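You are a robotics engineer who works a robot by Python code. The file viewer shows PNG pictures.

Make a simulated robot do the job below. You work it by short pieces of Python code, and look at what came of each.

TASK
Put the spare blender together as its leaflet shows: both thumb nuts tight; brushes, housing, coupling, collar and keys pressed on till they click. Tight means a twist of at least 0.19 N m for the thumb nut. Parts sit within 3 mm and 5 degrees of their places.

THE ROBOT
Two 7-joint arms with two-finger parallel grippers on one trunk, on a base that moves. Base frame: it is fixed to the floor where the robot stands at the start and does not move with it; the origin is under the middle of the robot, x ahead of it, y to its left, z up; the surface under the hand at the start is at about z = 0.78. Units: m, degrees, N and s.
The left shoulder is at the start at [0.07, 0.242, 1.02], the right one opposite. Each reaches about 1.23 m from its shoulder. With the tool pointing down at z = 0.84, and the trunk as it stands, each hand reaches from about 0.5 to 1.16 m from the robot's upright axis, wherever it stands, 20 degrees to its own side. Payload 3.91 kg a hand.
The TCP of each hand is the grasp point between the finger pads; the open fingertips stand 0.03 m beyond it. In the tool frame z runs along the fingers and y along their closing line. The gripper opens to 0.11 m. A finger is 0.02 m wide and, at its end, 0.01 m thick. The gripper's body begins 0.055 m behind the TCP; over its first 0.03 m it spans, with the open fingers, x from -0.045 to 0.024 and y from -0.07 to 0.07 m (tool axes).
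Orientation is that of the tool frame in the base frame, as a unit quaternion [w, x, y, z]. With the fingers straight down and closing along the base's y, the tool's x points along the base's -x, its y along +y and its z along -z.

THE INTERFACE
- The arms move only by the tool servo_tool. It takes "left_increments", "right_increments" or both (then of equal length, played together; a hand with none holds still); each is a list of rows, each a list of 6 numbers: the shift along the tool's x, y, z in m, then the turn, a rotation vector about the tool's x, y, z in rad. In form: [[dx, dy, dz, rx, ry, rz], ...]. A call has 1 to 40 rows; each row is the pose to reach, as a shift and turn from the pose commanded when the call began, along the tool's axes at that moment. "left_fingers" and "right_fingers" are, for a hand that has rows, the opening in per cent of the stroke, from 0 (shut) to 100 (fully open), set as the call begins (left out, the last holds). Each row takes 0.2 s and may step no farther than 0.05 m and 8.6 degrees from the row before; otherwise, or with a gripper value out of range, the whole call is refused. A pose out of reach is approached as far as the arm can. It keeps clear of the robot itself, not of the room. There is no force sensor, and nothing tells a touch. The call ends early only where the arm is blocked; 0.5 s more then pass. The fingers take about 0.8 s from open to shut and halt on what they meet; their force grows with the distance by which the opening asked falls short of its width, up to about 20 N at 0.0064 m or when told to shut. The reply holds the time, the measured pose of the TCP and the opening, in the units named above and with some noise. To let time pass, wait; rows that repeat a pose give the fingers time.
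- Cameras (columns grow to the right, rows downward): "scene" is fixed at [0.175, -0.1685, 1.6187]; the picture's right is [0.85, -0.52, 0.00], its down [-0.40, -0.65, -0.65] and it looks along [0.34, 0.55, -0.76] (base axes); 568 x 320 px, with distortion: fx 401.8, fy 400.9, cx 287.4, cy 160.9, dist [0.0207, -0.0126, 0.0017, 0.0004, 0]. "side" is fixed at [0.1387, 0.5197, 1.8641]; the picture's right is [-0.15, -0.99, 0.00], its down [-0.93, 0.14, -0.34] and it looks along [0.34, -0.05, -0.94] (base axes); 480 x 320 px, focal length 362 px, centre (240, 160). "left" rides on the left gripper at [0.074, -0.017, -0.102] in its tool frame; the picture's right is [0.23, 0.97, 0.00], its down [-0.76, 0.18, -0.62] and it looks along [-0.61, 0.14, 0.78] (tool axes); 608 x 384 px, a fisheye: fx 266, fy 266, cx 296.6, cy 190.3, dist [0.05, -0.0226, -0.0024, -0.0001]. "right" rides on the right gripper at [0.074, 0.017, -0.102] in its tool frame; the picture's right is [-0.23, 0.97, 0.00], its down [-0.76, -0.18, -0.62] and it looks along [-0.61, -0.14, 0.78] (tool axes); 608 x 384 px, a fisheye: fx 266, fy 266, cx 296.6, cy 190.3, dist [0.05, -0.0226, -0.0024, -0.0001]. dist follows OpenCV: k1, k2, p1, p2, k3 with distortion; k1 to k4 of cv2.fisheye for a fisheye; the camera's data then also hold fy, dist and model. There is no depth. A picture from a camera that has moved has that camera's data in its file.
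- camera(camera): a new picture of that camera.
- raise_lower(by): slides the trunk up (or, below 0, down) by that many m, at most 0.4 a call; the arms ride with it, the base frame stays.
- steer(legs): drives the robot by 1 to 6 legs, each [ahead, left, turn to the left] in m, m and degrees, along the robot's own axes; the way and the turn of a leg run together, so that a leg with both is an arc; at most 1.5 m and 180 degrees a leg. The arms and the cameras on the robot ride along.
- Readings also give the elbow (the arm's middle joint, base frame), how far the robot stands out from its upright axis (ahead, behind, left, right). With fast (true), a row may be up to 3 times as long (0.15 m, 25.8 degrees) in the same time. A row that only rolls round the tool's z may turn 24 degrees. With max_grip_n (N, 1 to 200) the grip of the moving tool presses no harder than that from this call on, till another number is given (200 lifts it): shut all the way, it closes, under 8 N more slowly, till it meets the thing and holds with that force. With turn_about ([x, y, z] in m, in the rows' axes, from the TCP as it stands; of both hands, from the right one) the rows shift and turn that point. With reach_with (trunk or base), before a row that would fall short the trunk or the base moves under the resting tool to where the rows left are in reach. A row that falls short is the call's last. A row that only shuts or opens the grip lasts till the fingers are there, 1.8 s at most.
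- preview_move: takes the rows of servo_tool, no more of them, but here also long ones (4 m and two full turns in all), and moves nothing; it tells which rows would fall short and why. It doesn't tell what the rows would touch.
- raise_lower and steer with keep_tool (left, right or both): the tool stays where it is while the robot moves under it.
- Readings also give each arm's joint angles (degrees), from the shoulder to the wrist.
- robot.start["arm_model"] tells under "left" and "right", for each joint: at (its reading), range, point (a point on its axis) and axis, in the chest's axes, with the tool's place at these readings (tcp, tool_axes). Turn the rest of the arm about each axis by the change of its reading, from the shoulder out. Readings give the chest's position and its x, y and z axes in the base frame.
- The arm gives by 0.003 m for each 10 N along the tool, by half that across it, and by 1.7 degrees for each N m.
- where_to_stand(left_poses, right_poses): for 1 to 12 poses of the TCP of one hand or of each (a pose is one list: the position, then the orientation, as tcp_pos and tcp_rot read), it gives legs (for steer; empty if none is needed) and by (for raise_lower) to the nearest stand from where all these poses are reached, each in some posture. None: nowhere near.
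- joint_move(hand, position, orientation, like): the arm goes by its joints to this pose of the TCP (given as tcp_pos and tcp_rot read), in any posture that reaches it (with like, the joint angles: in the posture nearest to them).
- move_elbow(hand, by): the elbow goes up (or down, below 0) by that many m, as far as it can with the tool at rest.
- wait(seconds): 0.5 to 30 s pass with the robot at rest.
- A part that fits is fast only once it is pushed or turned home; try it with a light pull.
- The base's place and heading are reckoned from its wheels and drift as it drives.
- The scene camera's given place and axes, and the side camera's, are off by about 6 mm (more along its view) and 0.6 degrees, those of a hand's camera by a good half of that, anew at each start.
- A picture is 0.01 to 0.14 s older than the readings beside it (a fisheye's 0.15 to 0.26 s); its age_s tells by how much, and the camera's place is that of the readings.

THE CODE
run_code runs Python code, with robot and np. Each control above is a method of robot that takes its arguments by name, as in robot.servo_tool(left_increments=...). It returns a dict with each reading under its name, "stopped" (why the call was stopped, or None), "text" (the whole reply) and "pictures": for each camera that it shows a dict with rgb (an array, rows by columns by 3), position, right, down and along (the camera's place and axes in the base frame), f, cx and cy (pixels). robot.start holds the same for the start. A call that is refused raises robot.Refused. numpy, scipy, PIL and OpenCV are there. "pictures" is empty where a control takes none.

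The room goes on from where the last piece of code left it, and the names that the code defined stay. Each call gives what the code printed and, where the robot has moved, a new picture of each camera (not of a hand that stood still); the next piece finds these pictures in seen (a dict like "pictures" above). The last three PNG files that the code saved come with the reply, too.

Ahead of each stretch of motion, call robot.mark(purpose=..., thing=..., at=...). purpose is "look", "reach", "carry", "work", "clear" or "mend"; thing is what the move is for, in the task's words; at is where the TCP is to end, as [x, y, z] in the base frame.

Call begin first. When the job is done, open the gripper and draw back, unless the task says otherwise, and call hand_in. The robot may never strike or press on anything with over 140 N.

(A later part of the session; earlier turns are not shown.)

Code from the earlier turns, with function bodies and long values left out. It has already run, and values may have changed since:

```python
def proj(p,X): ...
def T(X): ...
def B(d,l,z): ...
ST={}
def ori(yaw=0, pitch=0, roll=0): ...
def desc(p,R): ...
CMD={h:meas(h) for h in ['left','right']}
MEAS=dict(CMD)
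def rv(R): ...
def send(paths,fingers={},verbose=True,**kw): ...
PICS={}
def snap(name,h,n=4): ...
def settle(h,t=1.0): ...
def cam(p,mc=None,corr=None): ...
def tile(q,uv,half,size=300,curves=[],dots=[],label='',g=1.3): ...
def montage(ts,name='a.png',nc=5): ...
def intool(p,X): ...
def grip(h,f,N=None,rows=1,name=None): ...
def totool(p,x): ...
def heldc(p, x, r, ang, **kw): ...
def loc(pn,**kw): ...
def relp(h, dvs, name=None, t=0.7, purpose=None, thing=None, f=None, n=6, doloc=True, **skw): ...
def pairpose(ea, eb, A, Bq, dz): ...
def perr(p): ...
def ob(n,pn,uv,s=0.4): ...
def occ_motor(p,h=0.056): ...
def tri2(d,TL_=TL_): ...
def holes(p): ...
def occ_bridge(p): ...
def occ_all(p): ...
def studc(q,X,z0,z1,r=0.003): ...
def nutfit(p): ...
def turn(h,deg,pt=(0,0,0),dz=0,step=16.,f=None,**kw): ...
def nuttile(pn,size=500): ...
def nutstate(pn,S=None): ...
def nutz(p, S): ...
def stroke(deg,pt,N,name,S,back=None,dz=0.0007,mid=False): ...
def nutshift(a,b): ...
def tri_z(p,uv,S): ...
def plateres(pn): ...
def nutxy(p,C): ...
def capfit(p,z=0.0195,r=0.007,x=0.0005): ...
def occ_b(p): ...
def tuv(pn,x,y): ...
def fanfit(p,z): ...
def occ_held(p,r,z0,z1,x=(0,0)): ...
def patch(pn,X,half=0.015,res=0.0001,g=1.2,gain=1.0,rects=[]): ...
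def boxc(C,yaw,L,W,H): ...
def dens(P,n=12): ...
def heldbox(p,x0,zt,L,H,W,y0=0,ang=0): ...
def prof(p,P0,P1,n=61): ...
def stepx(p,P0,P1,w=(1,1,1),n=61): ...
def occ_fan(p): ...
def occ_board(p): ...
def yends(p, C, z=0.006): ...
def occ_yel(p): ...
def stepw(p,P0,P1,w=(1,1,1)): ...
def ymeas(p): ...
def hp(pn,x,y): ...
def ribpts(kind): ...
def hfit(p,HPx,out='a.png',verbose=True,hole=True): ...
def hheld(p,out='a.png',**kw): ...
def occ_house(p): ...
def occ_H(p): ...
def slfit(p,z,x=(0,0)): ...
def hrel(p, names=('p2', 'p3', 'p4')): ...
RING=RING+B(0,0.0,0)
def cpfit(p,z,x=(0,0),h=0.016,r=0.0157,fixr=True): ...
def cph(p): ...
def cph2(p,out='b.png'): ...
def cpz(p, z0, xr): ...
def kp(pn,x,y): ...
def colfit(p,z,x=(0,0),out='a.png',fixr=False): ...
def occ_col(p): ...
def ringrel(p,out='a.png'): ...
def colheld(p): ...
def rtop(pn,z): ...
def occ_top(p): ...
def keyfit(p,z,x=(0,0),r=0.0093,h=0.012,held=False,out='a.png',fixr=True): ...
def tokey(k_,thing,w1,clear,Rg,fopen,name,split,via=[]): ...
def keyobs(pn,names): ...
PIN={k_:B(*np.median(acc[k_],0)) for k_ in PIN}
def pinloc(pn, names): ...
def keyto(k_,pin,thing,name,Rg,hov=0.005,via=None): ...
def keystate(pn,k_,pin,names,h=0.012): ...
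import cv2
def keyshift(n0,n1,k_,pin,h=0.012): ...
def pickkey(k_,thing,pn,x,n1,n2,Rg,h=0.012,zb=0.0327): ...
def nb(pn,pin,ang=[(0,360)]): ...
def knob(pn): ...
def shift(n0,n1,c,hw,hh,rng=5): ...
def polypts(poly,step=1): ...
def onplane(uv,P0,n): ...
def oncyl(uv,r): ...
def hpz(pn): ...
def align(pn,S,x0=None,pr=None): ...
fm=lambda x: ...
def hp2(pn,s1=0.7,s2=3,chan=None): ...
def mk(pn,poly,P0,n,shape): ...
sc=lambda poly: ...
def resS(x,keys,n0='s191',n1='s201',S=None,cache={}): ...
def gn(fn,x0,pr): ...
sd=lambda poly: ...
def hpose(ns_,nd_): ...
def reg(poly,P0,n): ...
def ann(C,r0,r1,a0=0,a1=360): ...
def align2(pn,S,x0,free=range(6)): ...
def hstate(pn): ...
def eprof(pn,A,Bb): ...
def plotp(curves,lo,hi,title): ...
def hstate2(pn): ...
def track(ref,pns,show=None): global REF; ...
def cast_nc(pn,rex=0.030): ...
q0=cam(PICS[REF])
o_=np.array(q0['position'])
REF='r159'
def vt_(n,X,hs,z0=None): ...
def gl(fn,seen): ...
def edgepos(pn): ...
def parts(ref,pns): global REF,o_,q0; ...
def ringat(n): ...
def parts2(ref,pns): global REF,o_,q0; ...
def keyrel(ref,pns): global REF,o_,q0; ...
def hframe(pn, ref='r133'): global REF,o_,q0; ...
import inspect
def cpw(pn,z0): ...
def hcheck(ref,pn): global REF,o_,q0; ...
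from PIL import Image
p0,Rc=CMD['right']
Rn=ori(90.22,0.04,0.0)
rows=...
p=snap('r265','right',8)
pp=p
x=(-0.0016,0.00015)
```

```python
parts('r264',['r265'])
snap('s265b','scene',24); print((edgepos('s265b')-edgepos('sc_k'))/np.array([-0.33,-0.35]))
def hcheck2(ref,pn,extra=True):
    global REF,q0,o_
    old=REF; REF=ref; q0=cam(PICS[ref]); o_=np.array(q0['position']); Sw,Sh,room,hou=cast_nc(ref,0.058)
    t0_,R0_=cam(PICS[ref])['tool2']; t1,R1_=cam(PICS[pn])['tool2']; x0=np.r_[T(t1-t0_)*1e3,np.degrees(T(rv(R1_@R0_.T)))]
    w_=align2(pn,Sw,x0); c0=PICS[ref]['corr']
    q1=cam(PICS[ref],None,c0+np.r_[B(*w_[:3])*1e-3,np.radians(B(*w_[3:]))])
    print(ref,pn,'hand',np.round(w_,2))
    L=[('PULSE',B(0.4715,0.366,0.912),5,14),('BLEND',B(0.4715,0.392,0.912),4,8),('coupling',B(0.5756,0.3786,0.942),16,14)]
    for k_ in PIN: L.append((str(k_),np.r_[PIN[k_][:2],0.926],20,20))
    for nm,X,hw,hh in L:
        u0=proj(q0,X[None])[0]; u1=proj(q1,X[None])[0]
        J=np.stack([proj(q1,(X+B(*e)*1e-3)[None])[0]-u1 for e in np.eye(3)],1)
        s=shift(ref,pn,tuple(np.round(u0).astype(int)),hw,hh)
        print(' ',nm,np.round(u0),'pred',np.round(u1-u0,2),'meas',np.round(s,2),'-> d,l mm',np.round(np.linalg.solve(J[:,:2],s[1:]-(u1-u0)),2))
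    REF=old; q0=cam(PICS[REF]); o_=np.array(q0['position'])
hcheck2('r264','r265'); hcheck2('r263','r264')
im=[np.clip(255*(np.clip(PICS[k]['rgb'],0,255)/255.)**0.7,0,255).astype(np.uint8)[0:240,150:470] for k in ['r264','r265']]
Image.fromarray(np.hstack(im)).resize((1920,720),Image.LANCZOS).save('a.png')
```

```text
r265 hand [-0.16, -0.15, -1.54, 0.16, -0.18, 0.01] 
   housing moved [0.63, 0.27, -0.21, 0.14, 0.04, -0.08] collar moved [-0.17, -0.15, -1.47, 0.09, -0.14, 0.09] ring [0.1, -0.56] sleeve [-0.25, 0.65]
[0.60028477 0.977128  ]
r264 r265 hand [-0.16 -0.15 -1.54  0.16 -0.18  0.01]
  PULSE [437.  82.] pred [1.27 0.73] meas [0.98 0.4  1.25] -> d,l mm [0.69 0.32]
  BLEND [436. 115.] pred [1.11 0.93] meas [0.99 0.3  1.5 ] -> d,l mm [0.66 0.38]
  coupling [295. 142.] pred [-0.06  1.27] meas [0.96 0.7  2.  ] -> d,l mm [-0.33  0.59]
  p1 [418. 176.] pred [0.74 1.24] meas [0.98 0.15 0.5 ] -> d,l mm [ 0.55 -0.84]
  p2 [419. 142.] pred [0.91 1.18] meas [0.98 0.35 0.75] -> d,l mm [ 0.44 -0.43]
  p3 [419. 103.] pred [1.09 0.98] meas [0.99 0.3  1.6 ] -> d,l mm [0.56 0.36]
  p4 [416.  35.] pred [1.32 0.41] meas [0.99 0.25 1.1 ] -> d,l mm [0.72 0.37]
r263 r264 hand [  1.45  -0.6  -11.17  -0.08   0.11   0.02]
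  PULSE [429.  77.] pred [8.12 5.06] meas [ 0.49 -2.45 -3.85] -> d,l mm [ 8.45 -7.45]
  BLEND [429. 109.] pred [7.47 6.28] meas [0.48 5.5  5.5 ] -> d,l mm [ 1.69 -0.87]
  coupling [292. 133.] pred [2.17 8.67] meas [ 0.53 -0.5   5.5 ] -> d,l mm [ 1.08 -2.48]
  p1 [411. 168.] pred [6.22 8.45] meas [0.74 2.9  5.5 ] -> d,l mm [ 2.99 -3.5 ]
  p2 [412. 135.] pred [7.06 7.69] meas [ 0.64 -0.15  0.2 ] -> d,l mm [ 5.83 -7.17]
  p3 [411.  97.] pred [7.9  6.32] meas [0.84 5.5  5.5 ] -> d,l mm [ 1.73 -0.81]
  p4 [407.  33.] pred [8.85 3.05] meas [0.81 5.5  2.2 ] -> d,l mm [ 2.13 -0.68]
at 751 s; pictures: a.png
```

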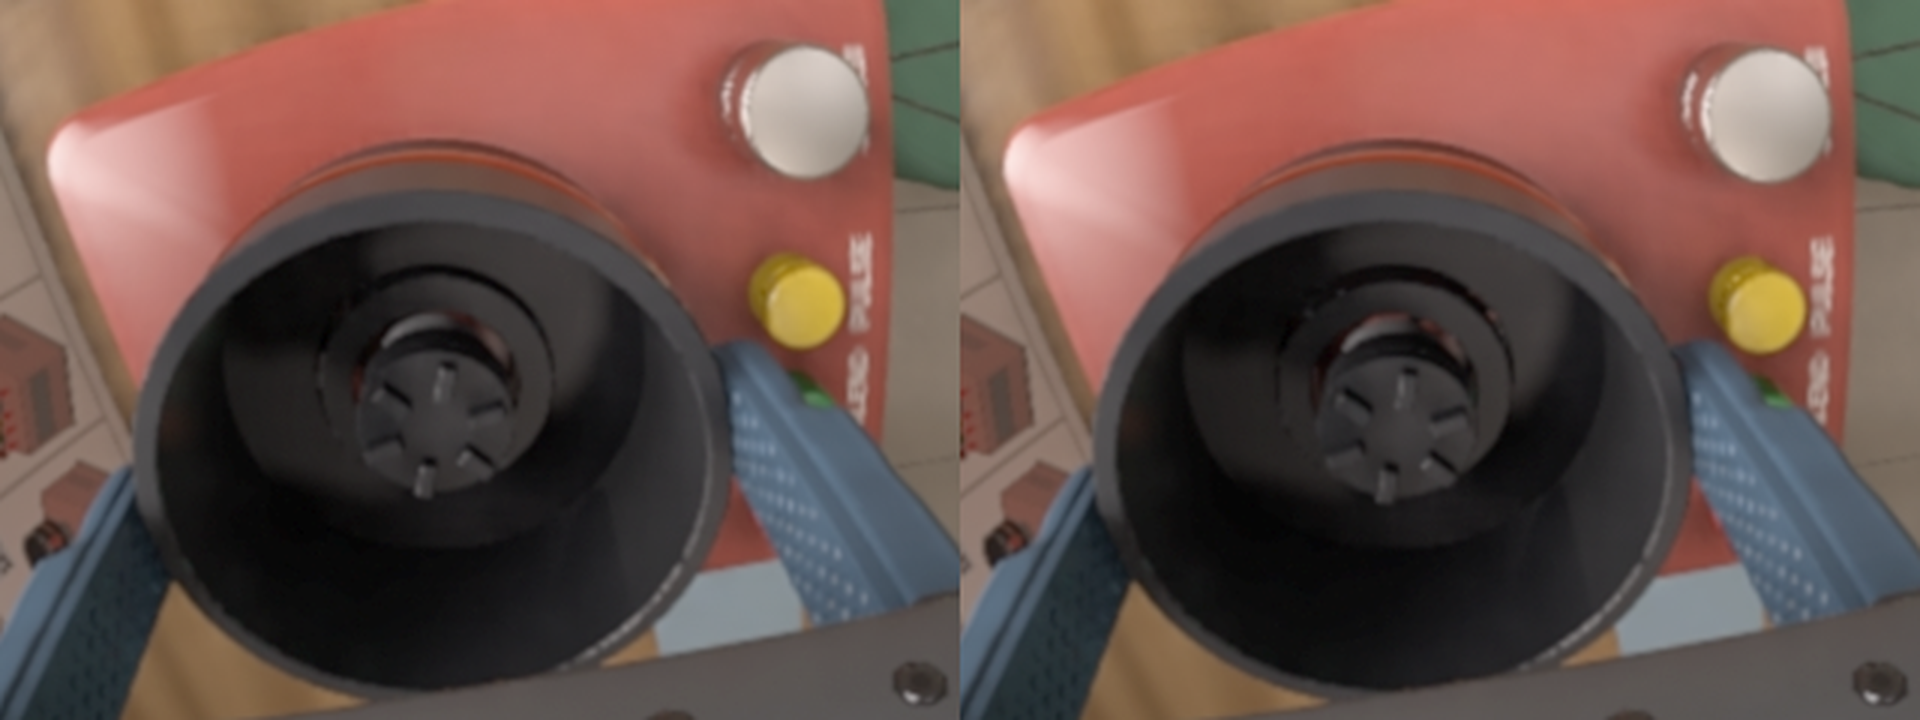

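```python
snap('s265c','scene',40); snap('d265','side',40)
def crop(k,box,sc,g=0.8):
    a=np.clip(np.asarray(PICS[k]['rgb'],float),0,255); x0,y0,x1,y1=box
    return np.asarray(Image.fromarray((255*(a[y0:y1,x0:x1]/255)**g).astype(np.uint8)).resize(((x1-x0)*sc,(y1-y0)*sc),Image.BICUBIC))
def dif(k0,k1,box,sc,gain=4):
    a=np.asarray(PICS[k0]['rgb'],float); b=np.asarray(PICS[k1]['rgb'],float); b=b*a.mean()/b.mean(); x0,y0,x1,y1=box
    return np.asarray(Image.fromarray(np.clip(128+gain*(b-a)[y0:y1,x0:x1],0,255).astype(np.uint8)).resize(((x1-x0)*sc,(y1-y0)*sc),Image.BICUBIC))
box=(150,95,270,200)
Image.fromarray(np.vstack([np.hstack([crop('s256',box,7),crop('s265c',box,7)]),np.hstack([dif('s256','s265c',box,7),dif('s256','s245',box,7)])])).save('a.png')
box=(165,160,270,260)
Image.fromarray(np.hstack([crop('d245',box,6),crop('d265',box,6),dif('d245','d265',box,6)])).save('b.png')
```

```text
at 751 s; pictures: a.png, b.png
```

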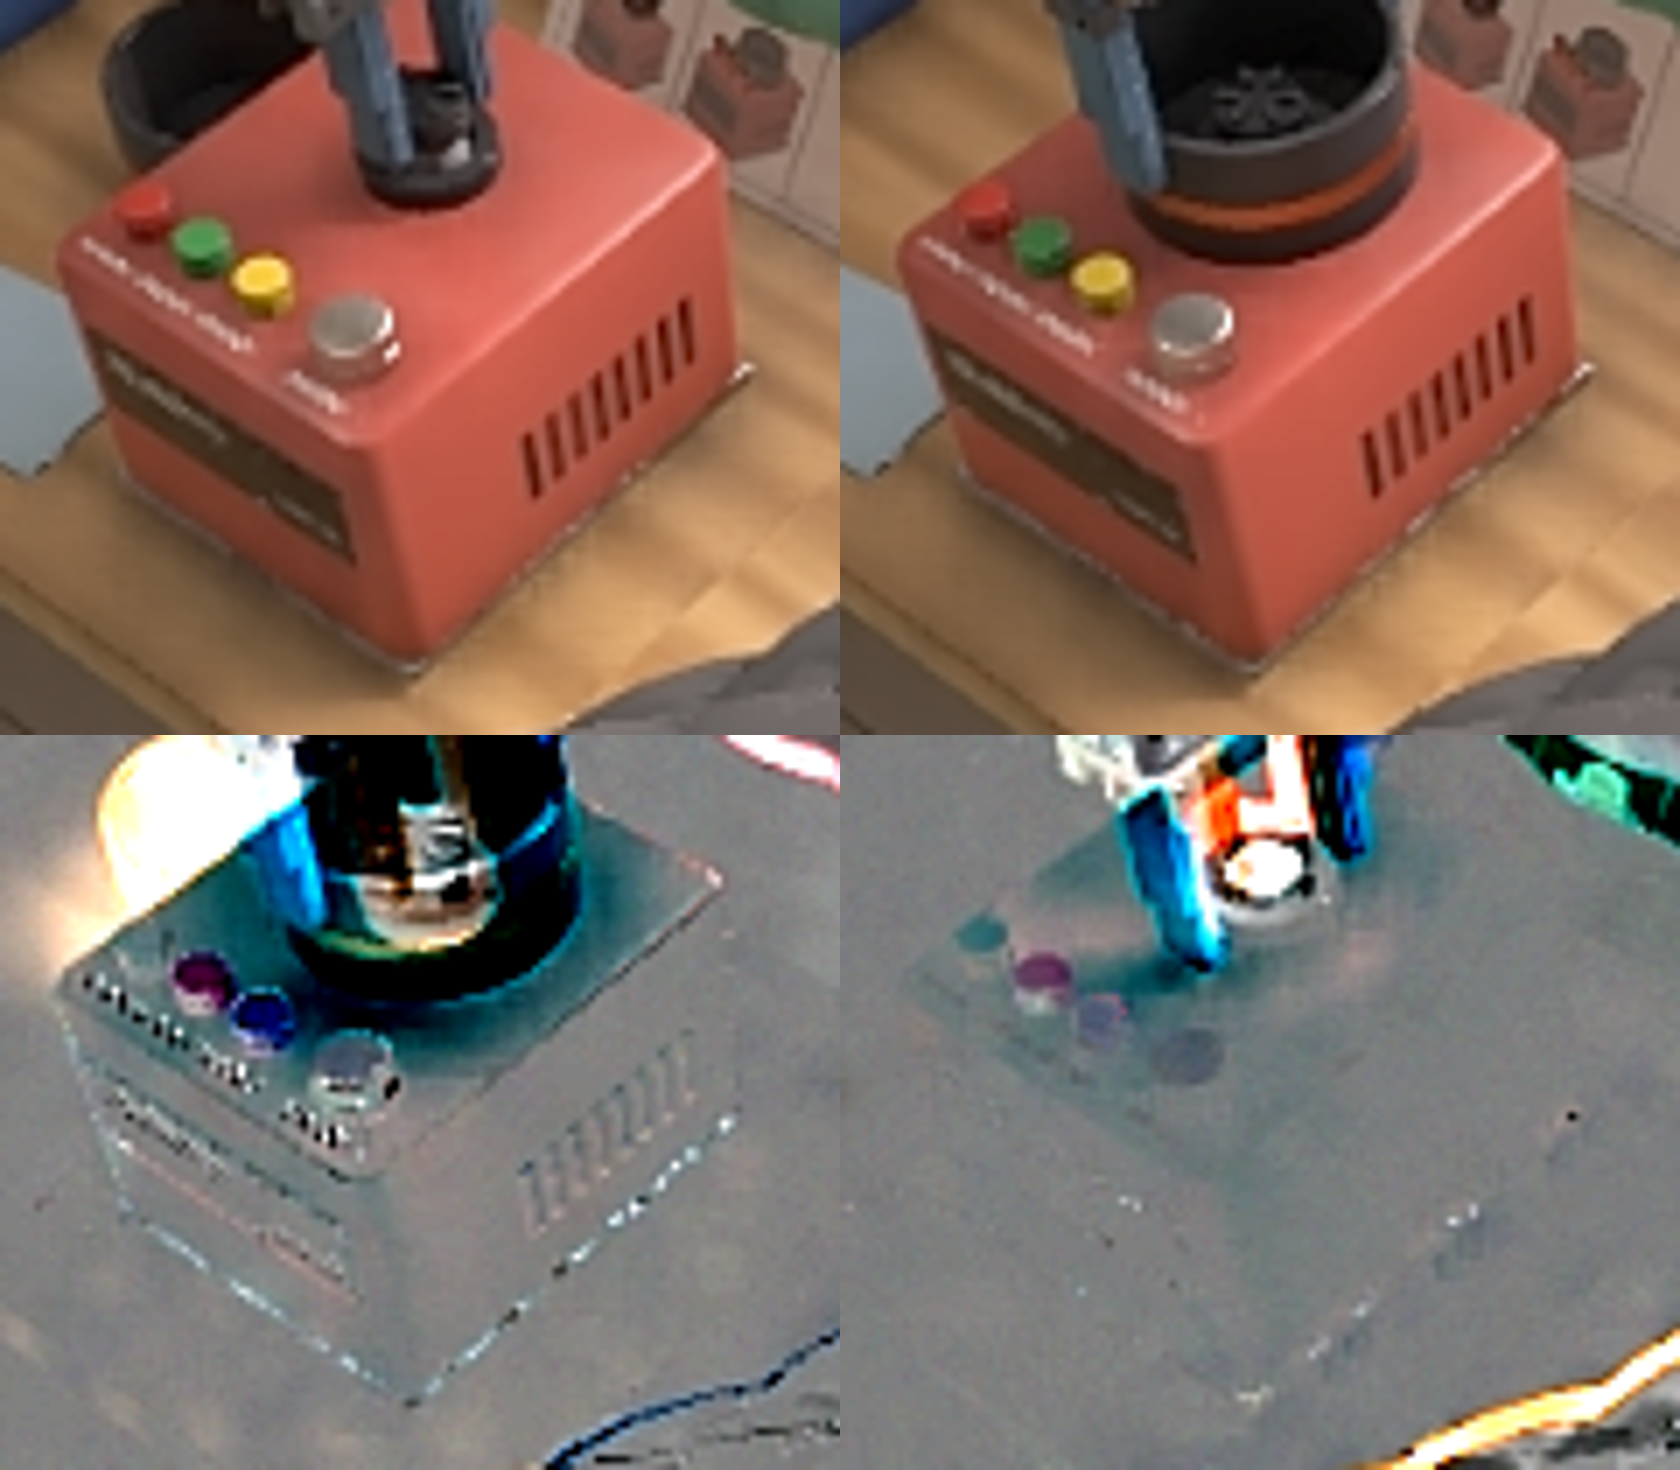

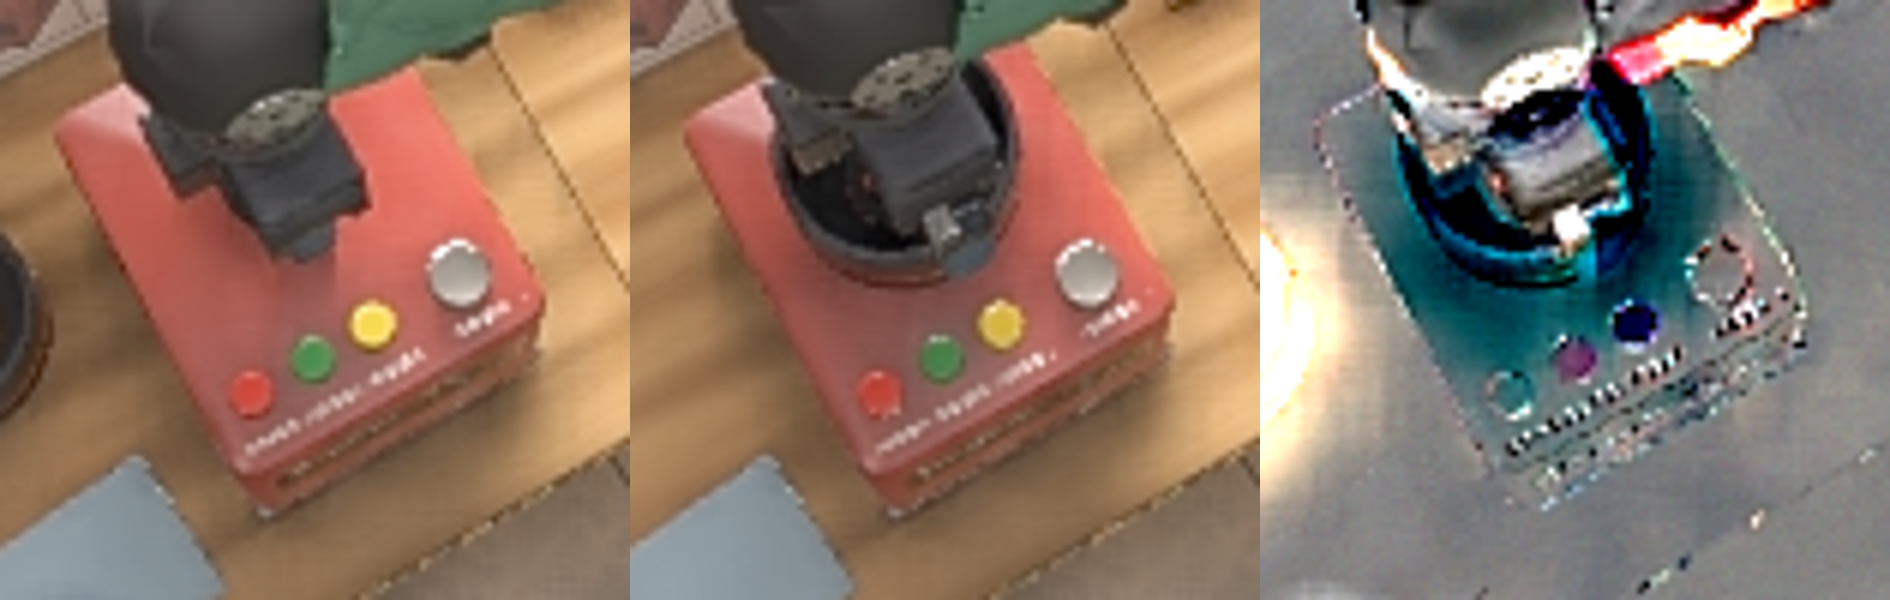

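```python
hcheck2('r158','r159')
ts=[]
for k in ['r223','r245','r226','r248','r143']:
    if k not in PICS: continue
    q=cam(PICS[k]); u=proj(q,RING[None])[0]
    a=np.linspace(0,2*np.pi,60)
    cv_=[proj(q,RING+np.c_[r*np.cos(a),r*np.sin(a),0*a]) for r in (0.0157,0.0257)]
    ts.append(tile(q,u,55,500,curves=cv_ if k!='r226' else [],g=2.2,label=k))
montage(ts,'a.png',nc=3)
for k in ['r223','r245']:
    pp=PICS[k]; xx_=intool(pp,RING); F=heldc(pp,xx_,0.0175,[(0,360)],sw=0.003,minst=1.5); print(k,np.round(T(F['C'])*1e3,2),F['r'],F['n'],F['rms'])
```

```text
r158 r159 hand [-0.3  -0.38 -1.37  0.11 -0.21 -0.02]
  PULSE [437.  80.] pred [1.05 1.02] meas [0.99 0.85 1.65] -> d,l mm [0.15 0.44]
  BLEND [437. 114.] pred [0.92 1.19] meas [0.99 0.75 1.75] -> d,l mm [0.12 0.43]
  coupling [293. 140.] pred [-0.17  1.58] meas [0.97 0.65 2.3 ] -> d,l mm [-0.37  0.58]
  p1 [418. 175.] pred [0.59 1.46] meas [0.98 0.05 0.1 ] -> d,l mm [ 0.53 -1.42]
  p2 [419. 141.] pred [0.71 1.43] meas [0.97 0.7  0.8 ] -> d,l mm [ 0.03 -0.52]
  p3 [420. 101.] pred [0.85 1.28] meas [0.99 0.85 1.5 ] -> d,l mm [0.   0.15]
  p4 [416.  33.] pred [1.03 0.77] meas [1.  0.9 1.4] -> d,l mm [0.11 0.37]
Traceback (most recent call last):
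  File "code330", line 8, in <module>
    ts.append(tile(q,u,55,500,curves=cv_ if k!='r226' else [],g=2.2,label=k))
              ~~~~^^^^^^^^^^^^^^^^^^^^^^^^^^^^^^^^^^^^^^^^^^^^^^^^^^^^^^^^^^
  File "code17", line 46, in tile
    for i,c in enumerate(curves): cv2.polylines(im,[f(c)],False,cols[i%5],1,cv2.LINE_AA,4)
                                                    ~^^^
  File "code17", line 44, in <lambda>
    f=lambda X: np.round((proj(q,X)*s+M[:,2])*16).astype(np.int32)
                          ~~~~^^^^^
  File "code2", line 45, in proj
    return np.stack([x*p['f']+p['cx'],y*fy+p['cy']],-1).reshape(sh+(2,))
           ~~~~~~~~~~~~~~~~~~~~~~~~~~~~~~~~~~~~~~~~~~~~~~~~~~~~^^^^^^^^^
ValueError: cannot reshape array of size 80 into shape (60,2)
at 751 s; pictures: none, as the robot has not moved
```

```python
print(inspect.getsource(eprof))
import matplotlib
```

```text
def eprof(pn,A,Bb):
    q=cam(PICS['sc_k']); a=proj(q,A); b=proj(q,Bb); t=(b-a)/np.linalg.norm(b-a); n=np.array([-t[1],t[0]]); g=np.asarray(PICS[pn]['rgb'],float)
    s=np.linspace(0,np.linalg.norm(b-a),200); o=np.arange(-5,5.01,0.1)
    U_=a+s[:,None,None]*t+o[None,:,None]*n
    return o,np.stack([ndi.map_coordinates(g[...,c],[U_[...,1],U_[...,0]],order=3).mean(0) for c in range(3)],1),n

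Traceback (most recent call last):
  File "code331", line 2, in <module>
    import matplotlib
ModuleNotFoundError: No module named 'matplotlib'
at 751 s; pictures: none, as the robot has not moved
```

```python
def plotprof(names,edges,out='a.png'):
    ims=[]
    cols=[(0,0,255),(255,0,0),(0,160,0),(200,0,200),(0,0,0)]
    for A_,B_ in edges:
        im=np.full((700,800,3),255,np.uint8)
        for i,k in enumerate(names):
            o,pr,n=eprof(k,A_,B_); pr=pr/pr[-12:].mean(0)*np.array([1,0.75,0.45])
            for c in range(3):
                pts=np.c_[(o+5)*80,690-pr[:,c]*600]; cv2.polylines(im,[np.round(pts*16).astype(np.int32)],False,cols[i],1,cv2.LINE_AA,4)
            cv2.putText(im,k,(10,20+20*i),0,0.6,cols[i],1)
        for x in range(0,800,80): cv2.line(im,(x,680),(x,700),(0,0,0))
        ims.append(im)
    Image.fromarray(np.hstack(ims)).save(out)
edges=[(B(0.475,0.297,0.787),B(0.635,0.297,0.787)),(B(0.458,0.44,0.787),B(0.458,0.315,0.787))]
plotprof(['s256','s265c','s245','sc_k'],edges)
ts=[]
for k in ['r223','r245','r226','r248','r143']:
    if k not in PICS: continue
    q=cam(PICS[k]); u=proj(q,RING[None])[0]
    a=np.linspace(0,2*np.pi,60)
    cv_=[RING+np.c_[r*np.cos(a),r*np.sin(a),0*a] for r in (0.0157,0.0257)]
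    ts.append(tile(q,u,55,500,curves=cv_ if k!='r226' else [],g=2.2,label=k))
montage(ts,'b.png',nc=3)
for k in ['r223','r245']:
    pp=PICS[k]; xx_=intool(pp,RING); F=heldc(pp,xx_,0.0175,[(0,360)],sw=0.003,minst=1.5); print(k,np.round(T(F['C'])*1e3,2),F['r'],F['n'],F['rms'])
```

```text
Traceback (most recent call last):
  File "code332", line 25, in <module>
    pp=PICS[k]; xx_=intool(pp,RING); F=heldc(pp,xx_,0.0175,[(0,360)],sw=0.003,minst=1.5); print(k,np.round(T(F['C'])*1e3,2),F['r'],F['n'],F['rms'])
                                       ~~~~~^^^^^^^^^^^^^^^^^^^^^^^^^^^^^^^^^^^^^^^^^^^^
  File "code29", line 32, in heldc
    t,R=cam(p)['tool2']; F=fitc(p,totool(p,x),r,ang=ang,ax=(R[:,0],R[:,1]),**kw); F['x']=intool(p,F['C']); return F
                           ~~~~^^^^^^^^^^^^^^^^^^^^^^^^^^^^^^^^^^^^^^^^^^^^^^^^^
  File "code17", line 31, in fitc
    o,st=edges(q,C+r*N,N,sw if k==0 else max(sw*0.7,min(sw,0.0009)),col); ok=st>max(minst,0.2*np.median(st))
         ~~~~~^^^^^^^^^^^^^^^^^^^^^^^^^^^^^^^^^^^^^^^^^^^^^^^^^^^^^^^^^^
TypeError: 'list' object is not callable
at 751 s; pictures: a.png, b.png
```

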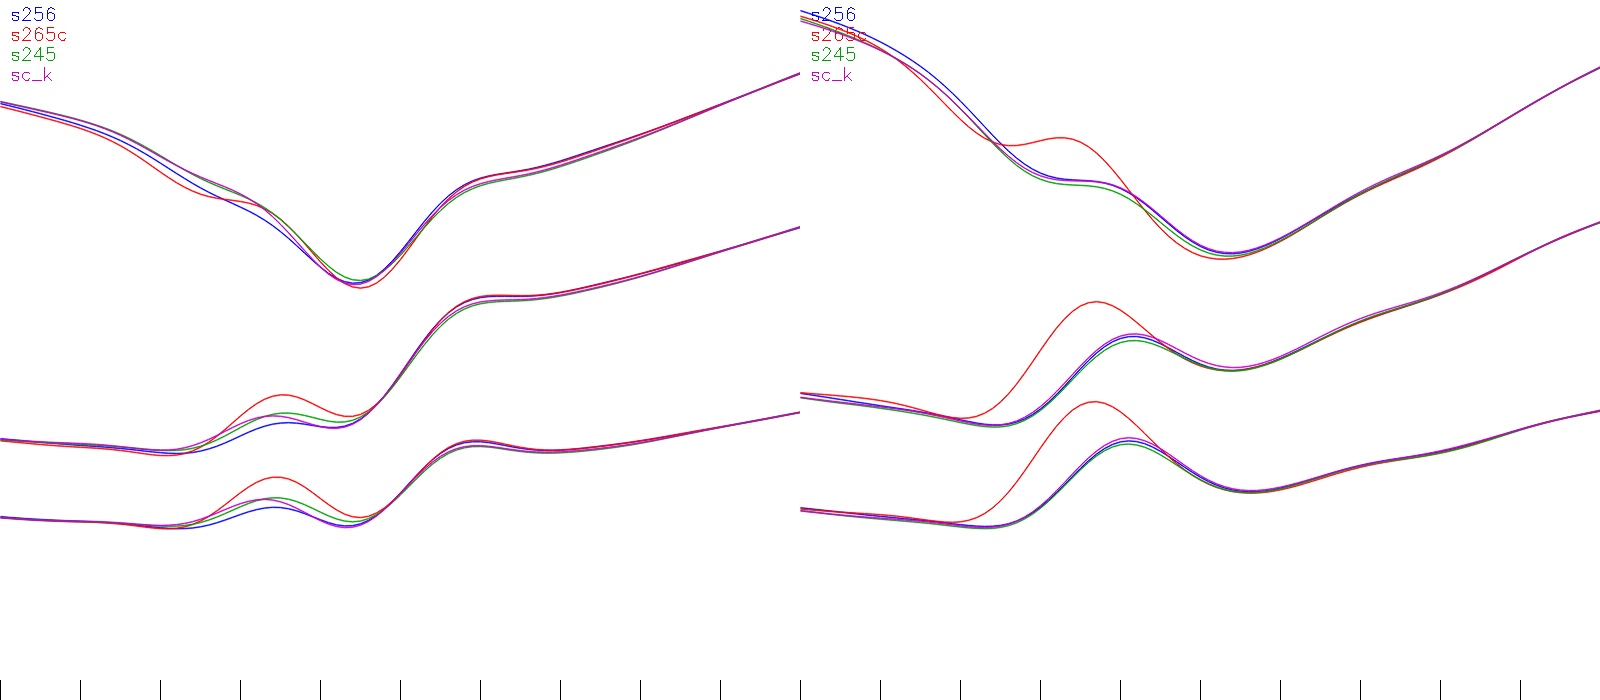

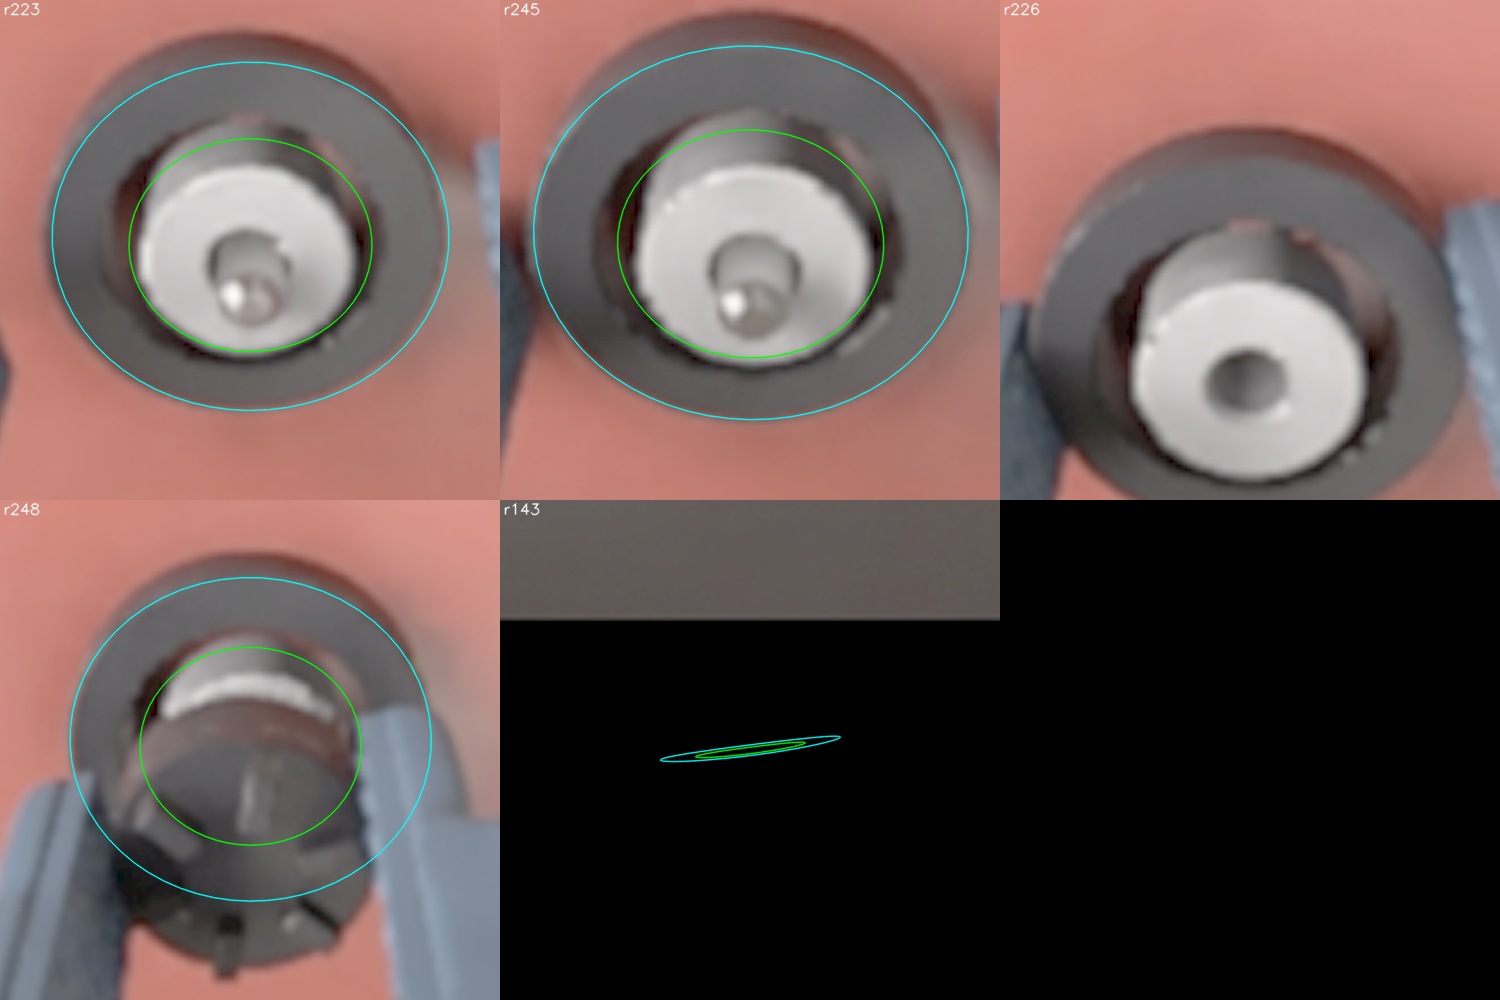

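```python
import linecache, ast
EDG=edges
found=None
for nm in list(linecache.cache.keys()):
    if nm.startswith('code') and nm[4:].isdigit():
        src=''.join(linecache.getlines(nm))
        try: tr=ast.parse(src)
        except Exception: continue
        for nd in tr.body:
            if isinstance(nd,ast.FunctionDef) and nd.name=='edges':
                print(nm); 
                if found is None or int(nm[4:])>found[0]: found=(int(nm[4:]),ast.get_source_segment(src,nd))
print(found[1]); exec(found[1],globals())
# were other helpers overwritten today?
for n in ['crop','dif','hcheck','hcheck2','cpw','plotprof','box','rows','path','wps','im','ts','x','a','q','u','t','R','F','zr']:
    defs=[]
    for nm in linecache.cache:
        if nm.startswith('code') and nm[4:].isdigit() and int(nm[4:])<312:
            if any(l.startswith('def '+n+'(') for l in linecache.getlines(nm)): defs.append(nm)
    if defs: print('earlier def of',n,defs)
colheld(PICS['r265'])
```

```text
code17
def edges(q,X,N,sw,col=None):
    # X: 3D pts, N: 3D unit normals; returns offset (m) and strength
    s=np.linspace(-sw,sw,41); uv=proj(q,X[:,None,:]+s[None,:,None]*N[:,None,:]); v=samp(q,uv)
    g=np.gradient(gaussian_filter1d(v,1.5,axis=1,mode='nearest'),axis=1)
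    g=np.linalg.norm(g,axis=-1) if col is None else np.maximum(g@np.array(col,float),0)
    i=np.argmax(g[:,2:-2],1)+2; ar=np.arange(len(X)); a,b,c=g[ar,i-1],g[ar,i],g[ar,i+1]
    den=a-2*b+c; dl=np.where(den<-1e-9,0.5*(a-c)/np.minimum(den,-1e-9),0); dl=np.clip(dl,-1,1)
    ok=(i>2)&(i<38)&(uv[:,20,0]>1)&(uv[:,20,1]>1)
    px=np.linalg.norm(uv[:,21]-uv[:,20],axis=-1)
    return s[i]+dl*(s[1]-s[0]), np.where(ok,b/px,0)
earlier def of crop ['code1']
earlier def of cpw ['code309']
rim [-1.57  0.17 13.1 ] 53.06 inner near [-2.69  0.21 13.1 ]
at 751 s; pictures: none, as the robot has not moved
```

```python
p=relp('right',[(-0.0001,-0.0002,0.0035),(-0.0003,-0.0005,0.007),(-0.0004,-0.0006,0.0087),(-0.0004,-0.0006,0.0097)],name='r266',purpose='mend',thing='housing',n=10)
colheld(p)
parts('r265',['r266']); hcheck2('r265','r266'); hcheck2('r264','r266')
snap('s266','scene',16); print((edgepos('s266')-edgepos('sc_k'))/np.array([-0.33,-0.35]))
```

```text
right t 753.2 d 0.5755 l 0.3760 z 0.9806 yaw 89.94 pitch 0.01 roll -0.24 w 0.1061 off [-4.6 -1.1  2. ]
r266 vision: d 0.5752 l 0.3761 z 0.9807 yaw 89.98 pitch -0.08 roll -0.22 corr [-0.27  0.07  0.09] [-0.08  0.01  0.04] sd [0.26 0.33 0.3 ] med 0.05 n 97
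   true-cmd [-4.9  -1.03  2.08] [-0.12 -0.22 -0.24] [83.2, 23.1, -87.6, 110.5, 83.4, -91.7, -3.9]
rim [-1.55  0.13 13.1 ] 53.06 inner near [-2.66  0.27 13.1 ]
r266 hand [-0.55, -0.52, 0.36, 0.04, -0.14, -0.04] 
   housing moved [-0.37, -0.46, 0.29, -0.0, -0.05, -0.02] collar moved [-0.53, -0.51, 0.32, 0.08, -0.15, -0.08] ring [-0.63, 0.06] sleeve [-0.63, -0.29]
r265 r266 hand [-0.55 -0.52  0.36  0.04 -0.14 -0.04]
  PULSE [438.  83.] pred [-0.55  0.55] meas [ 1. -0. -0.] -> d,l mm [-0.43 -0.36]
  BLEND [437. 117.] pred [-0.52  0.48] meas [ 1. -0. -0.] -> d,l mm [-0.42 -0.34]
  coupling [294. 144.] pred [-0.54  0.56] meas [ 0.99  0.15 -0.45] -> d,l mm [-0.56 -0.59]
  p1 [418. 178.] pred [-0.56  0.36] meas [ 1.   -0.05 -0.05] -> d,l mm [-0.4  -0.32]
  p2 [420. 144.] pred [-0.61  0.47] meas [ 1. -0. -0.] -> d,l mm [-0.46 -0.31]
  p3 [420. 104.] pred [-0.67  0.59] meas [ 1.   -0.   -0.05] -> d,l mm [-0.48 -0.39]
  p4 [418.  36.] pred [-0.72  0.72] meas [ 1.   -0.05 -0.  ] -> d,l mm [-0.46 -0.4 ]
r264 r266 hand [-0.71 -0.63 -1.19  0.2  -0.33 -0.04]
  PULSE [437.  82.] pred [0.74 1.22] meas [0.99 0.35 1.35] -> d,l mm [0.31 0.06]
  BLEND [436. 115.] pred [0.61 1.37] meas [0.99 0.3  1.5 ] -> d,l mm [0.26 0.07]
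  coupling [295. 142.] pred [-0.61  1.8 ] meas [0.98 0.9  1.55] -> d,l mm [-0.92  0.04]
  p1 [418. 176.] pred [0.21 1.58] meas [0.98 0.15 0.5 ] -> d,l mm [ 0.12 -1.08]
  p2 [419. 142.] pred [0.32 1.61] meas [0.98 0.3  0.75] -> d,l mm [ 0.04 -0.71]
  p3 [419. 103.] pred [0.44 1.52] meas [0.99 0.3  1.55] -> d,l mm [0.1  0.01]
  p4 [416.  35.] pred [0.6  1.05] meas [1.  0.2 1.1] -> d,l mm [0.26 0.01]
[0.18293128 0.7088497 ]
at 753 s; pictures: scene, side
```

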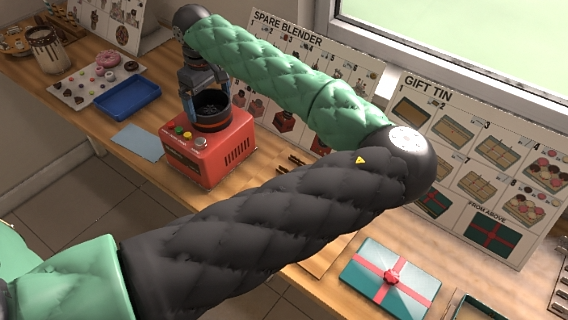

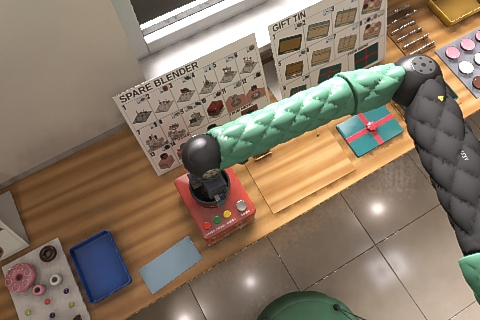

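```python
p=relp('right',[(0.0,0.0,0.0007),(0.0,0.0,0.0014)],name='r267',purpose='mend',thing='housing',n=10)
colheld(p)
parts('r265',['r267']); hcheck2('r266','r267')
snap('s267','scene',16); print((edgepos('s267')-edgepos('sc_k'))/np.array([-0.33,-0.35]))
```

```text
right t 754.4 d 0.5763 l 0.3767 z 0.9813 yaw 89.92 pitch -0.01 roll -0.16 w 0.1061 off [-3.8 -0.4  1.3]
r267 vision: d 0.5756 l 0.3766 z 0.9816 yaw 89.98 pitch -0.14 roll -0.14 corr [-0.66 -0.09  0.29] [-0.12  0.02  0.06] sd [0.26 0.33 0.3 ] med 0.06 n 97
   true-cmd [-4.49 -0.5   1.62] [-0.18 -0.14 -0.24] [83.3, 23.0, -87.5, 110.4, 83.6, -91.8, -4.0]
rim [-1.58  0.17 13.1 ] 53.05 inner near [-2.74  0.19 13.1 ]
r267 hand [-0.29, -0.24, 1.39, -0.01, -0.07, 0.01] 
   housing moved [-0.1, -0.18, 1.26, -0.06, 0.05, 0.03] collar moved [-0.26, -0.23, 1.36, -0.01, -0.08, -0.13] ring [-0.34, 1.17] sleeve [-0.37, 0.73]
r266 r267 hand [ 0.26  0.29  1.02 -0.05  0.07  0.05]
  PULSE [438.  84.] pred [-0.5  -0.71] meas [ 1. -0. -0.] -> d,l mm [-0.4   0.57]
  BLEND [437. 117.] pred [-0.45 -0.82] meas [ 1. -0. -0.] -> d,l mm [-0.41  0.73]
  coupling [294. 144.] pred [ 0.25 -1.24] meas [ 1. -0. -0.] -> d,l mm [0.34 0.8 ]
  p1 [417. 178.] pred [-0.3  -1.03] meas [ 1. -0. -0.] -> d,l mm [-0.31  1.07]
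  p2 [419. 145.] pred [-0.34 -1.  ] meas [ 1. -0. -0.] -> d,l mm [-0.3   0.88]
  p3 [420. 105.] pred [-0.39 -0.9 ] meas [ 1. -0. -0.] -> d,l mm [-0.28  0.68]
  p4 [417.  37.] pred [-0.44 -0.57] meas [ 1. -0. -0.] -> d,l mm [-0.26  0.37]
[1.35361125 1.53604877]
at 754 s; pictures: scene, side
```

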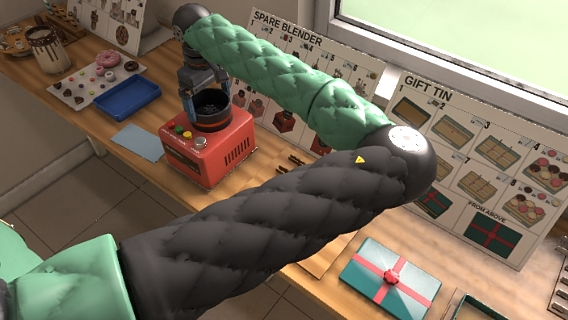

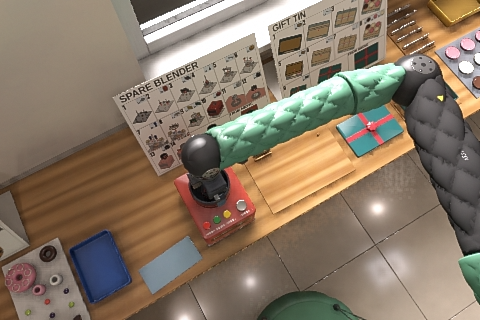

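```python
p=relp('right',[(0.0,0.0,0.0008)],name='r268',purpose='mend',thing='housing',n=10)
colheld(p)
parts('r265',['r268']); parts('r264',['r268']); hcheck2('r267','r268')
```

```text
right t 755.5 d 0.5759 l 0.3774 z 0.9824 yaw 90.06 pitch -0.14 roll -0.01 w 0.1061 off [-4.2  0.3  1.6]
r268 vision: d 0.5758 l 0.3769 z 0.9828 yaw 90.03 pitch -0.24 roll -0.04 corr [-0.06 -0.55  0.33] [-0.1  -0.02 -0.02] sd [0.26 0.33 0.3 ] med 0.05 n 97
   true-cmd [-4.27 -0.21  1.96] [-0.28 -0.04 -0.19] [83.4, 22.9, -87.5, 110.3, 83.7, -92.0, -4.0]
rim [-1.67  0.28 13.1 ] 52.96 inner near [-2.72  0.26 13.1 ]
r268 hand [-0.01, 0.25, 2.4, -0.12, 0.01, 0.01] 
   housing moved [0.14, 0.3, 2.23, -0.17, 0.11, 0.01] collar moved [0.01, 0.25, 2.38, -0.11, 0.01, -0.02] ring [-0.09, 2.18] sleeve [-0.07, 1.75]
r268 hand [-0.16, 0.09, 0.87, 0.05, -0.16, 0.02] 
   housing moved [0.79, 0.56, 2.02, -0.02, 0.17, -0.06] collar moved [-0.15, 0.1, 0.92, -0.03, -0.14, 0.02] ring [0.01, 1.64] sleeve [-0.26, 2.32]
r267 r268 hand [ 0.28  0.47  1.02 -0.11  0.08  0.01]
  PULSE [437.  83.] pred [-0.51 -0.96] meas [ 1. -0. -0.] -> d,l mm [-0.41  0.76]
  BLEND [437. 116.] pred [-0.42 -1.05] meas [ 1.   -0.    0.05] -> d,l mm [-0.39  0.95]
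  coupling [294. 143.] pred [ 0.22 -1.43] meas [ 1. -0. -0.] -> d,l mm [0.35 0.93]
  p1 [417. 177.] pred [-0.21 -1.19] meas [1.   0.05 0.05] -> d,l mm [-0.29  1.27]
  p2 [419. 143.] pred [-0.29 -1.22] meas [ 1.   -0.   -0.05] -> d,l mm [-0.26  1.01]
  p3 [419. 104.] pred [-0.39 -1.16] meas [ 1. -0. -0.] -> d,l mm [-0.28  0.86]
  p4 [416.  36.] pred [-0.53 -0.87] meas [ 1. -0. -0.] -> d,l mm [-0.3   0.56]
at 756 s; pictures: scene, side
```

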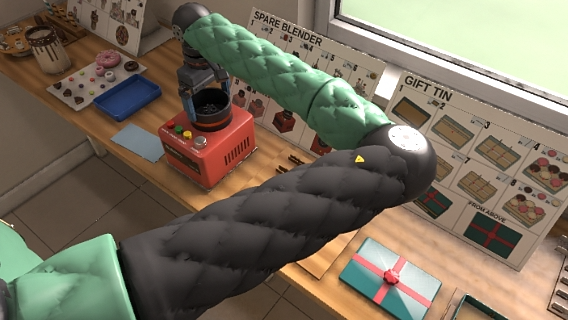

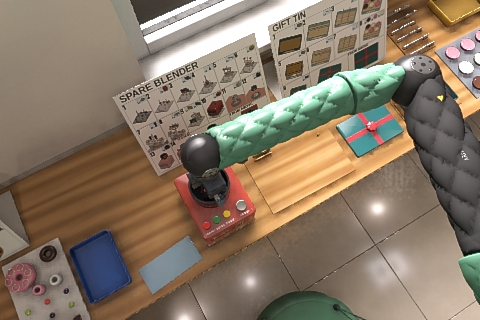

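```python
p=relp('right',[(-0.0003,-0.0002,-0.0012),(-0.0005,-0.0003,-0.003),(-0.0005,-0.0003,-0.0047)],name='r269',purpose='mend',thing='housing',n=10)
colheld(p)
parts('r264',['r269']); hcheck2('r264','r269')
snap('s269','scene',16); print((edgepos('s269')-edgepos('sc_k'))/np.array([-0.33,-0.35]))
pp=PICS['r260']; q=cam(pp); C=B(0.62093,0.55148,0.8347); a=np.linspace(0,2*np.pi,120)
cv_=[np.c_[C[0]+0.053*np.cos(a),C[1]+0.053*np.sin(a),z+0*a] for z in (0.7803,)]
montage([tile(q,np.array([295,55]),45,800,curves=cv_,g=2.0)],'a.png')
q=cam(PICS['s265c']); C=B(0.576,0.379,0)
cv_=[np.c_[C[0]+0.053*np.cos(a),C[1]+0.053*np.sin(a),z+0*a] for z in (0.912,0.967)]
montage([tile(q,np.array([212,113]),30,800,curves=cv_,g=1.5)],'b.png')
```

```text
right t 757.0 d 0.5761 l 0.3773 z 0.9814 yaw 89.93 pitch -0.12 roll -0.11 w 0.1061 off [-3.5  0.5  5.3]
r269 vision: d 0.5756 l 0.3770 z 0.9812 yaw 89.96 pitch -0.22 roll -0.06 corr [-0.43 -0.28 -0.21] [-0.1   0.05  0.03] sd [0.26 0.33 0.3 ] med 0.05 n 97
   true-cmd [-3.98  0.21  5.07] [-0.26 -0.06 -0.26] [83.2, 23.0, -87.5, 110.3, 83.6, -91.9, -4.1]
rim [-1.55  0.13 13.1 ] 53.05 inner near [-2.73  0.23 13.1 ]
r269 hand [-0.33, -0.13, -0.72, 0.12, -0.17, 0.02] 
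   housing moved [0.63, 0.31, 0.51, 0.06, 0.13, -0.06] collar moved [-0.31, -0.11, -0.69, -0.02, -0.17, 0.01] ring [-0.16, 0.04] sleeve [-0.46, 0.76]
r264 r269 hand [-0.33 -0.13 -0.72  0.12 -0.17  0.02]
  PULSE [437.  82.] pred [0.52 0.48] meas [0.99 0.35 1.3 ] -> d,l mm [0.14 0.6 ]
  BLEND [436. 115.] pred [0.43 0.58] meas [1.   0.25 1.5 ] -> d,l mm [0.12 0.73]
  coupling [295. 142.] pred [-0.33  0.69] meas [0.97 0.95 1.5 ] -> d,l mm [-0.63  0.71]
  p1 [418. 176.] pred [0.17 0.73] meas [0.98 0.15 0.55] -> d,l mm [ 0.02 -0.18]
  p2 [419. 142.] pred [0.26 0.71] meas [0.98 0.35 0.75] -> d,l mm [-0.07  0.05]
  p3 [419. 103.] pred [0.36 0.62] meas [0.99 0.25 1.6 ] -> d,l mm [0.08 0.69]
  p4 [416.  35.] pred [0.5  0.31] meas [0.99 0.2  1.05] -> d,l mm [0.23 0.44]
[1.00874443 1.04806251]
at 757 s; pictures: scene, side, a.png, b.png
```

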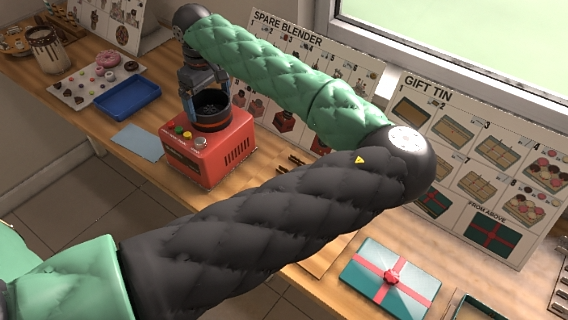

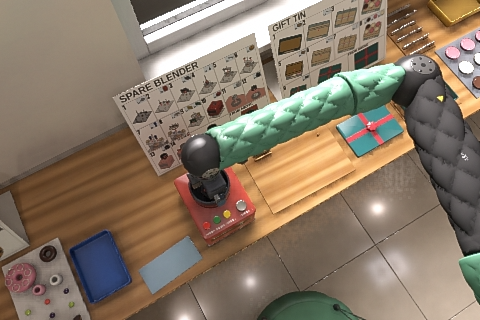

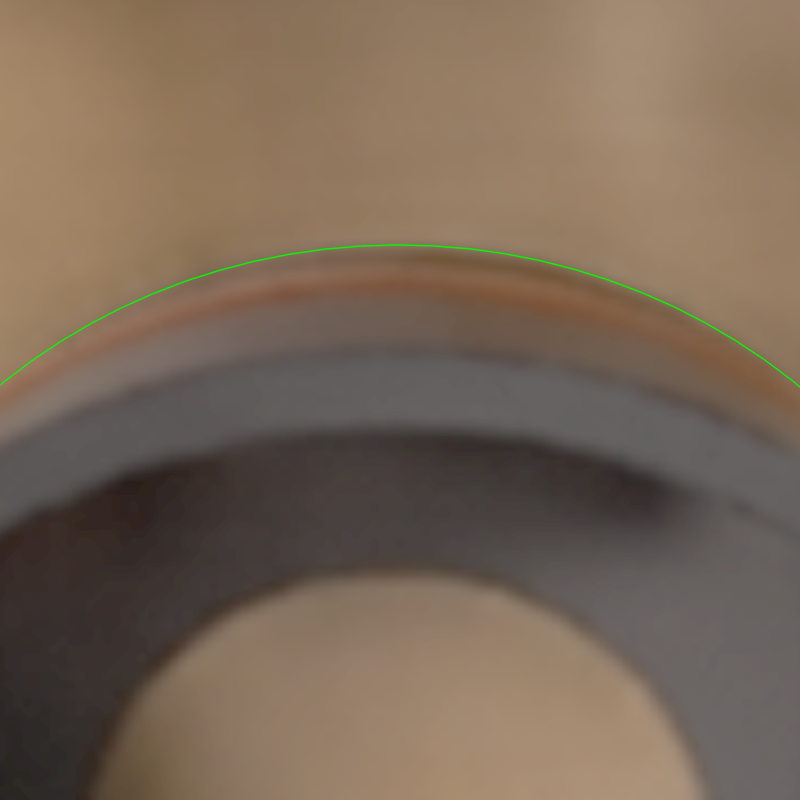

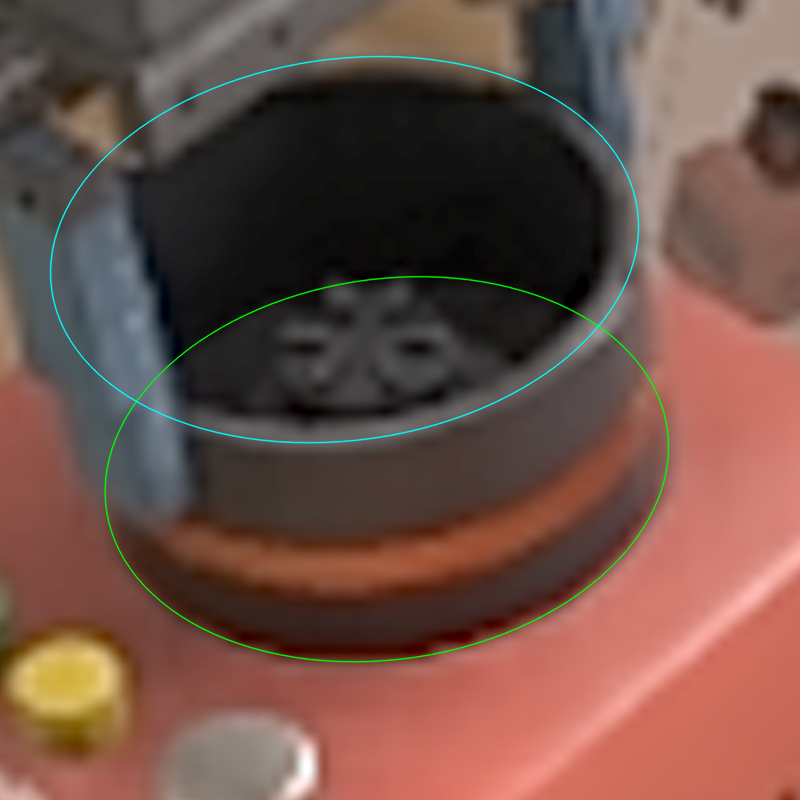

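```python
robot.mark(purpose='mend',thing='housing',at=[round(float(x),4) for x in MEAS['right'][0]])
p=grip('right',100); p=snap('r270','right',10); loc('r270'); colheld(p)
parts('r264',['r270']); hcheck2('r264','r270')
snap('s270','scene',16); print((edgepos('s270')-edgepos('sc_k'))/np.array([-0.33,-0.35]))
```

```text
right t 758.4 w 0.1100 d 0.5759 l 0.3775 z 0.9813 yaw 89.94 pitch -0.18 roll -0.06
r270 vision: d 0.5754 l 0.3773 z 0.9810 yaw 89.97 pitch -0.29 roll -0.01 corr [-0.44 -0.27 -0.25] [-0.1   0.05  0.03] sd [0.26 0.33 0.3 ] med 0.05 n 97
   true-cmd [-4.17  0.46  4.93] [-0.33 -0.01 -0.25] [83.2, 22.9, -87.5, 110.3, 83.6, -91.9, -4.1]
rim [-0.84 -0.24 13.1 ] 52.79 inner near [-2.29 -0.19 13.1 ]
r270 hand [-0.57, 0.15, -0.89, 0.06, -0.14, 0.02] 
   housing moved [0.74, 0.17, -0.26, 0.13, 0.06, -0.07] collar moved [-0.14, -0.25, -1.35, -0.1, -0.16, -0.17] ring [-0.18, 0.34] sleeve [-0.43, 0.89]
r264 r270 hand [-0.57  0.15 -0.89  0.06 -0.14  0.02]
  PULSE [437.  82.] pred [0.22 0.28] meas [ 0.99 -0.7   0.95] -> d,l mm [0.73 0.42]
  BLEND [436. 115.] pred [0.16 0.45] meas [ 0.99 -0.75  1.  ] -> d,l mm [0.75 0.35]
  coupling [295. 142.] pred [-0.85  0.58] meas [0.98 0.15 1.35] -> d,l mm [-0.47  0.65]
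  p1 [418. 176.] pred [-0.08  0.7 ] meas [ 0.96  4.25 -0.45] -> d,l mm [-3.6  -0.36]
  p2 [419. 142.] pred [-0.02  0.6 ] meas [ 0.83 -0.1  -4.1 ] -> d,l mm [ 0.19 -3.89]
  p3 [419. 103.] pred [0.03 0.42] meas [ 0.99 -0.75  0.95] -> d,l mm [0.56 0.3 ]
  p4 [416.  35.] pred [0.08 0.  ] meas [ 0.99 -1.    0.55] -> d,l mm [0.73 0.28]
[0.48903912 0.98807464]
at 758 s; pictures: scene, right, side
```

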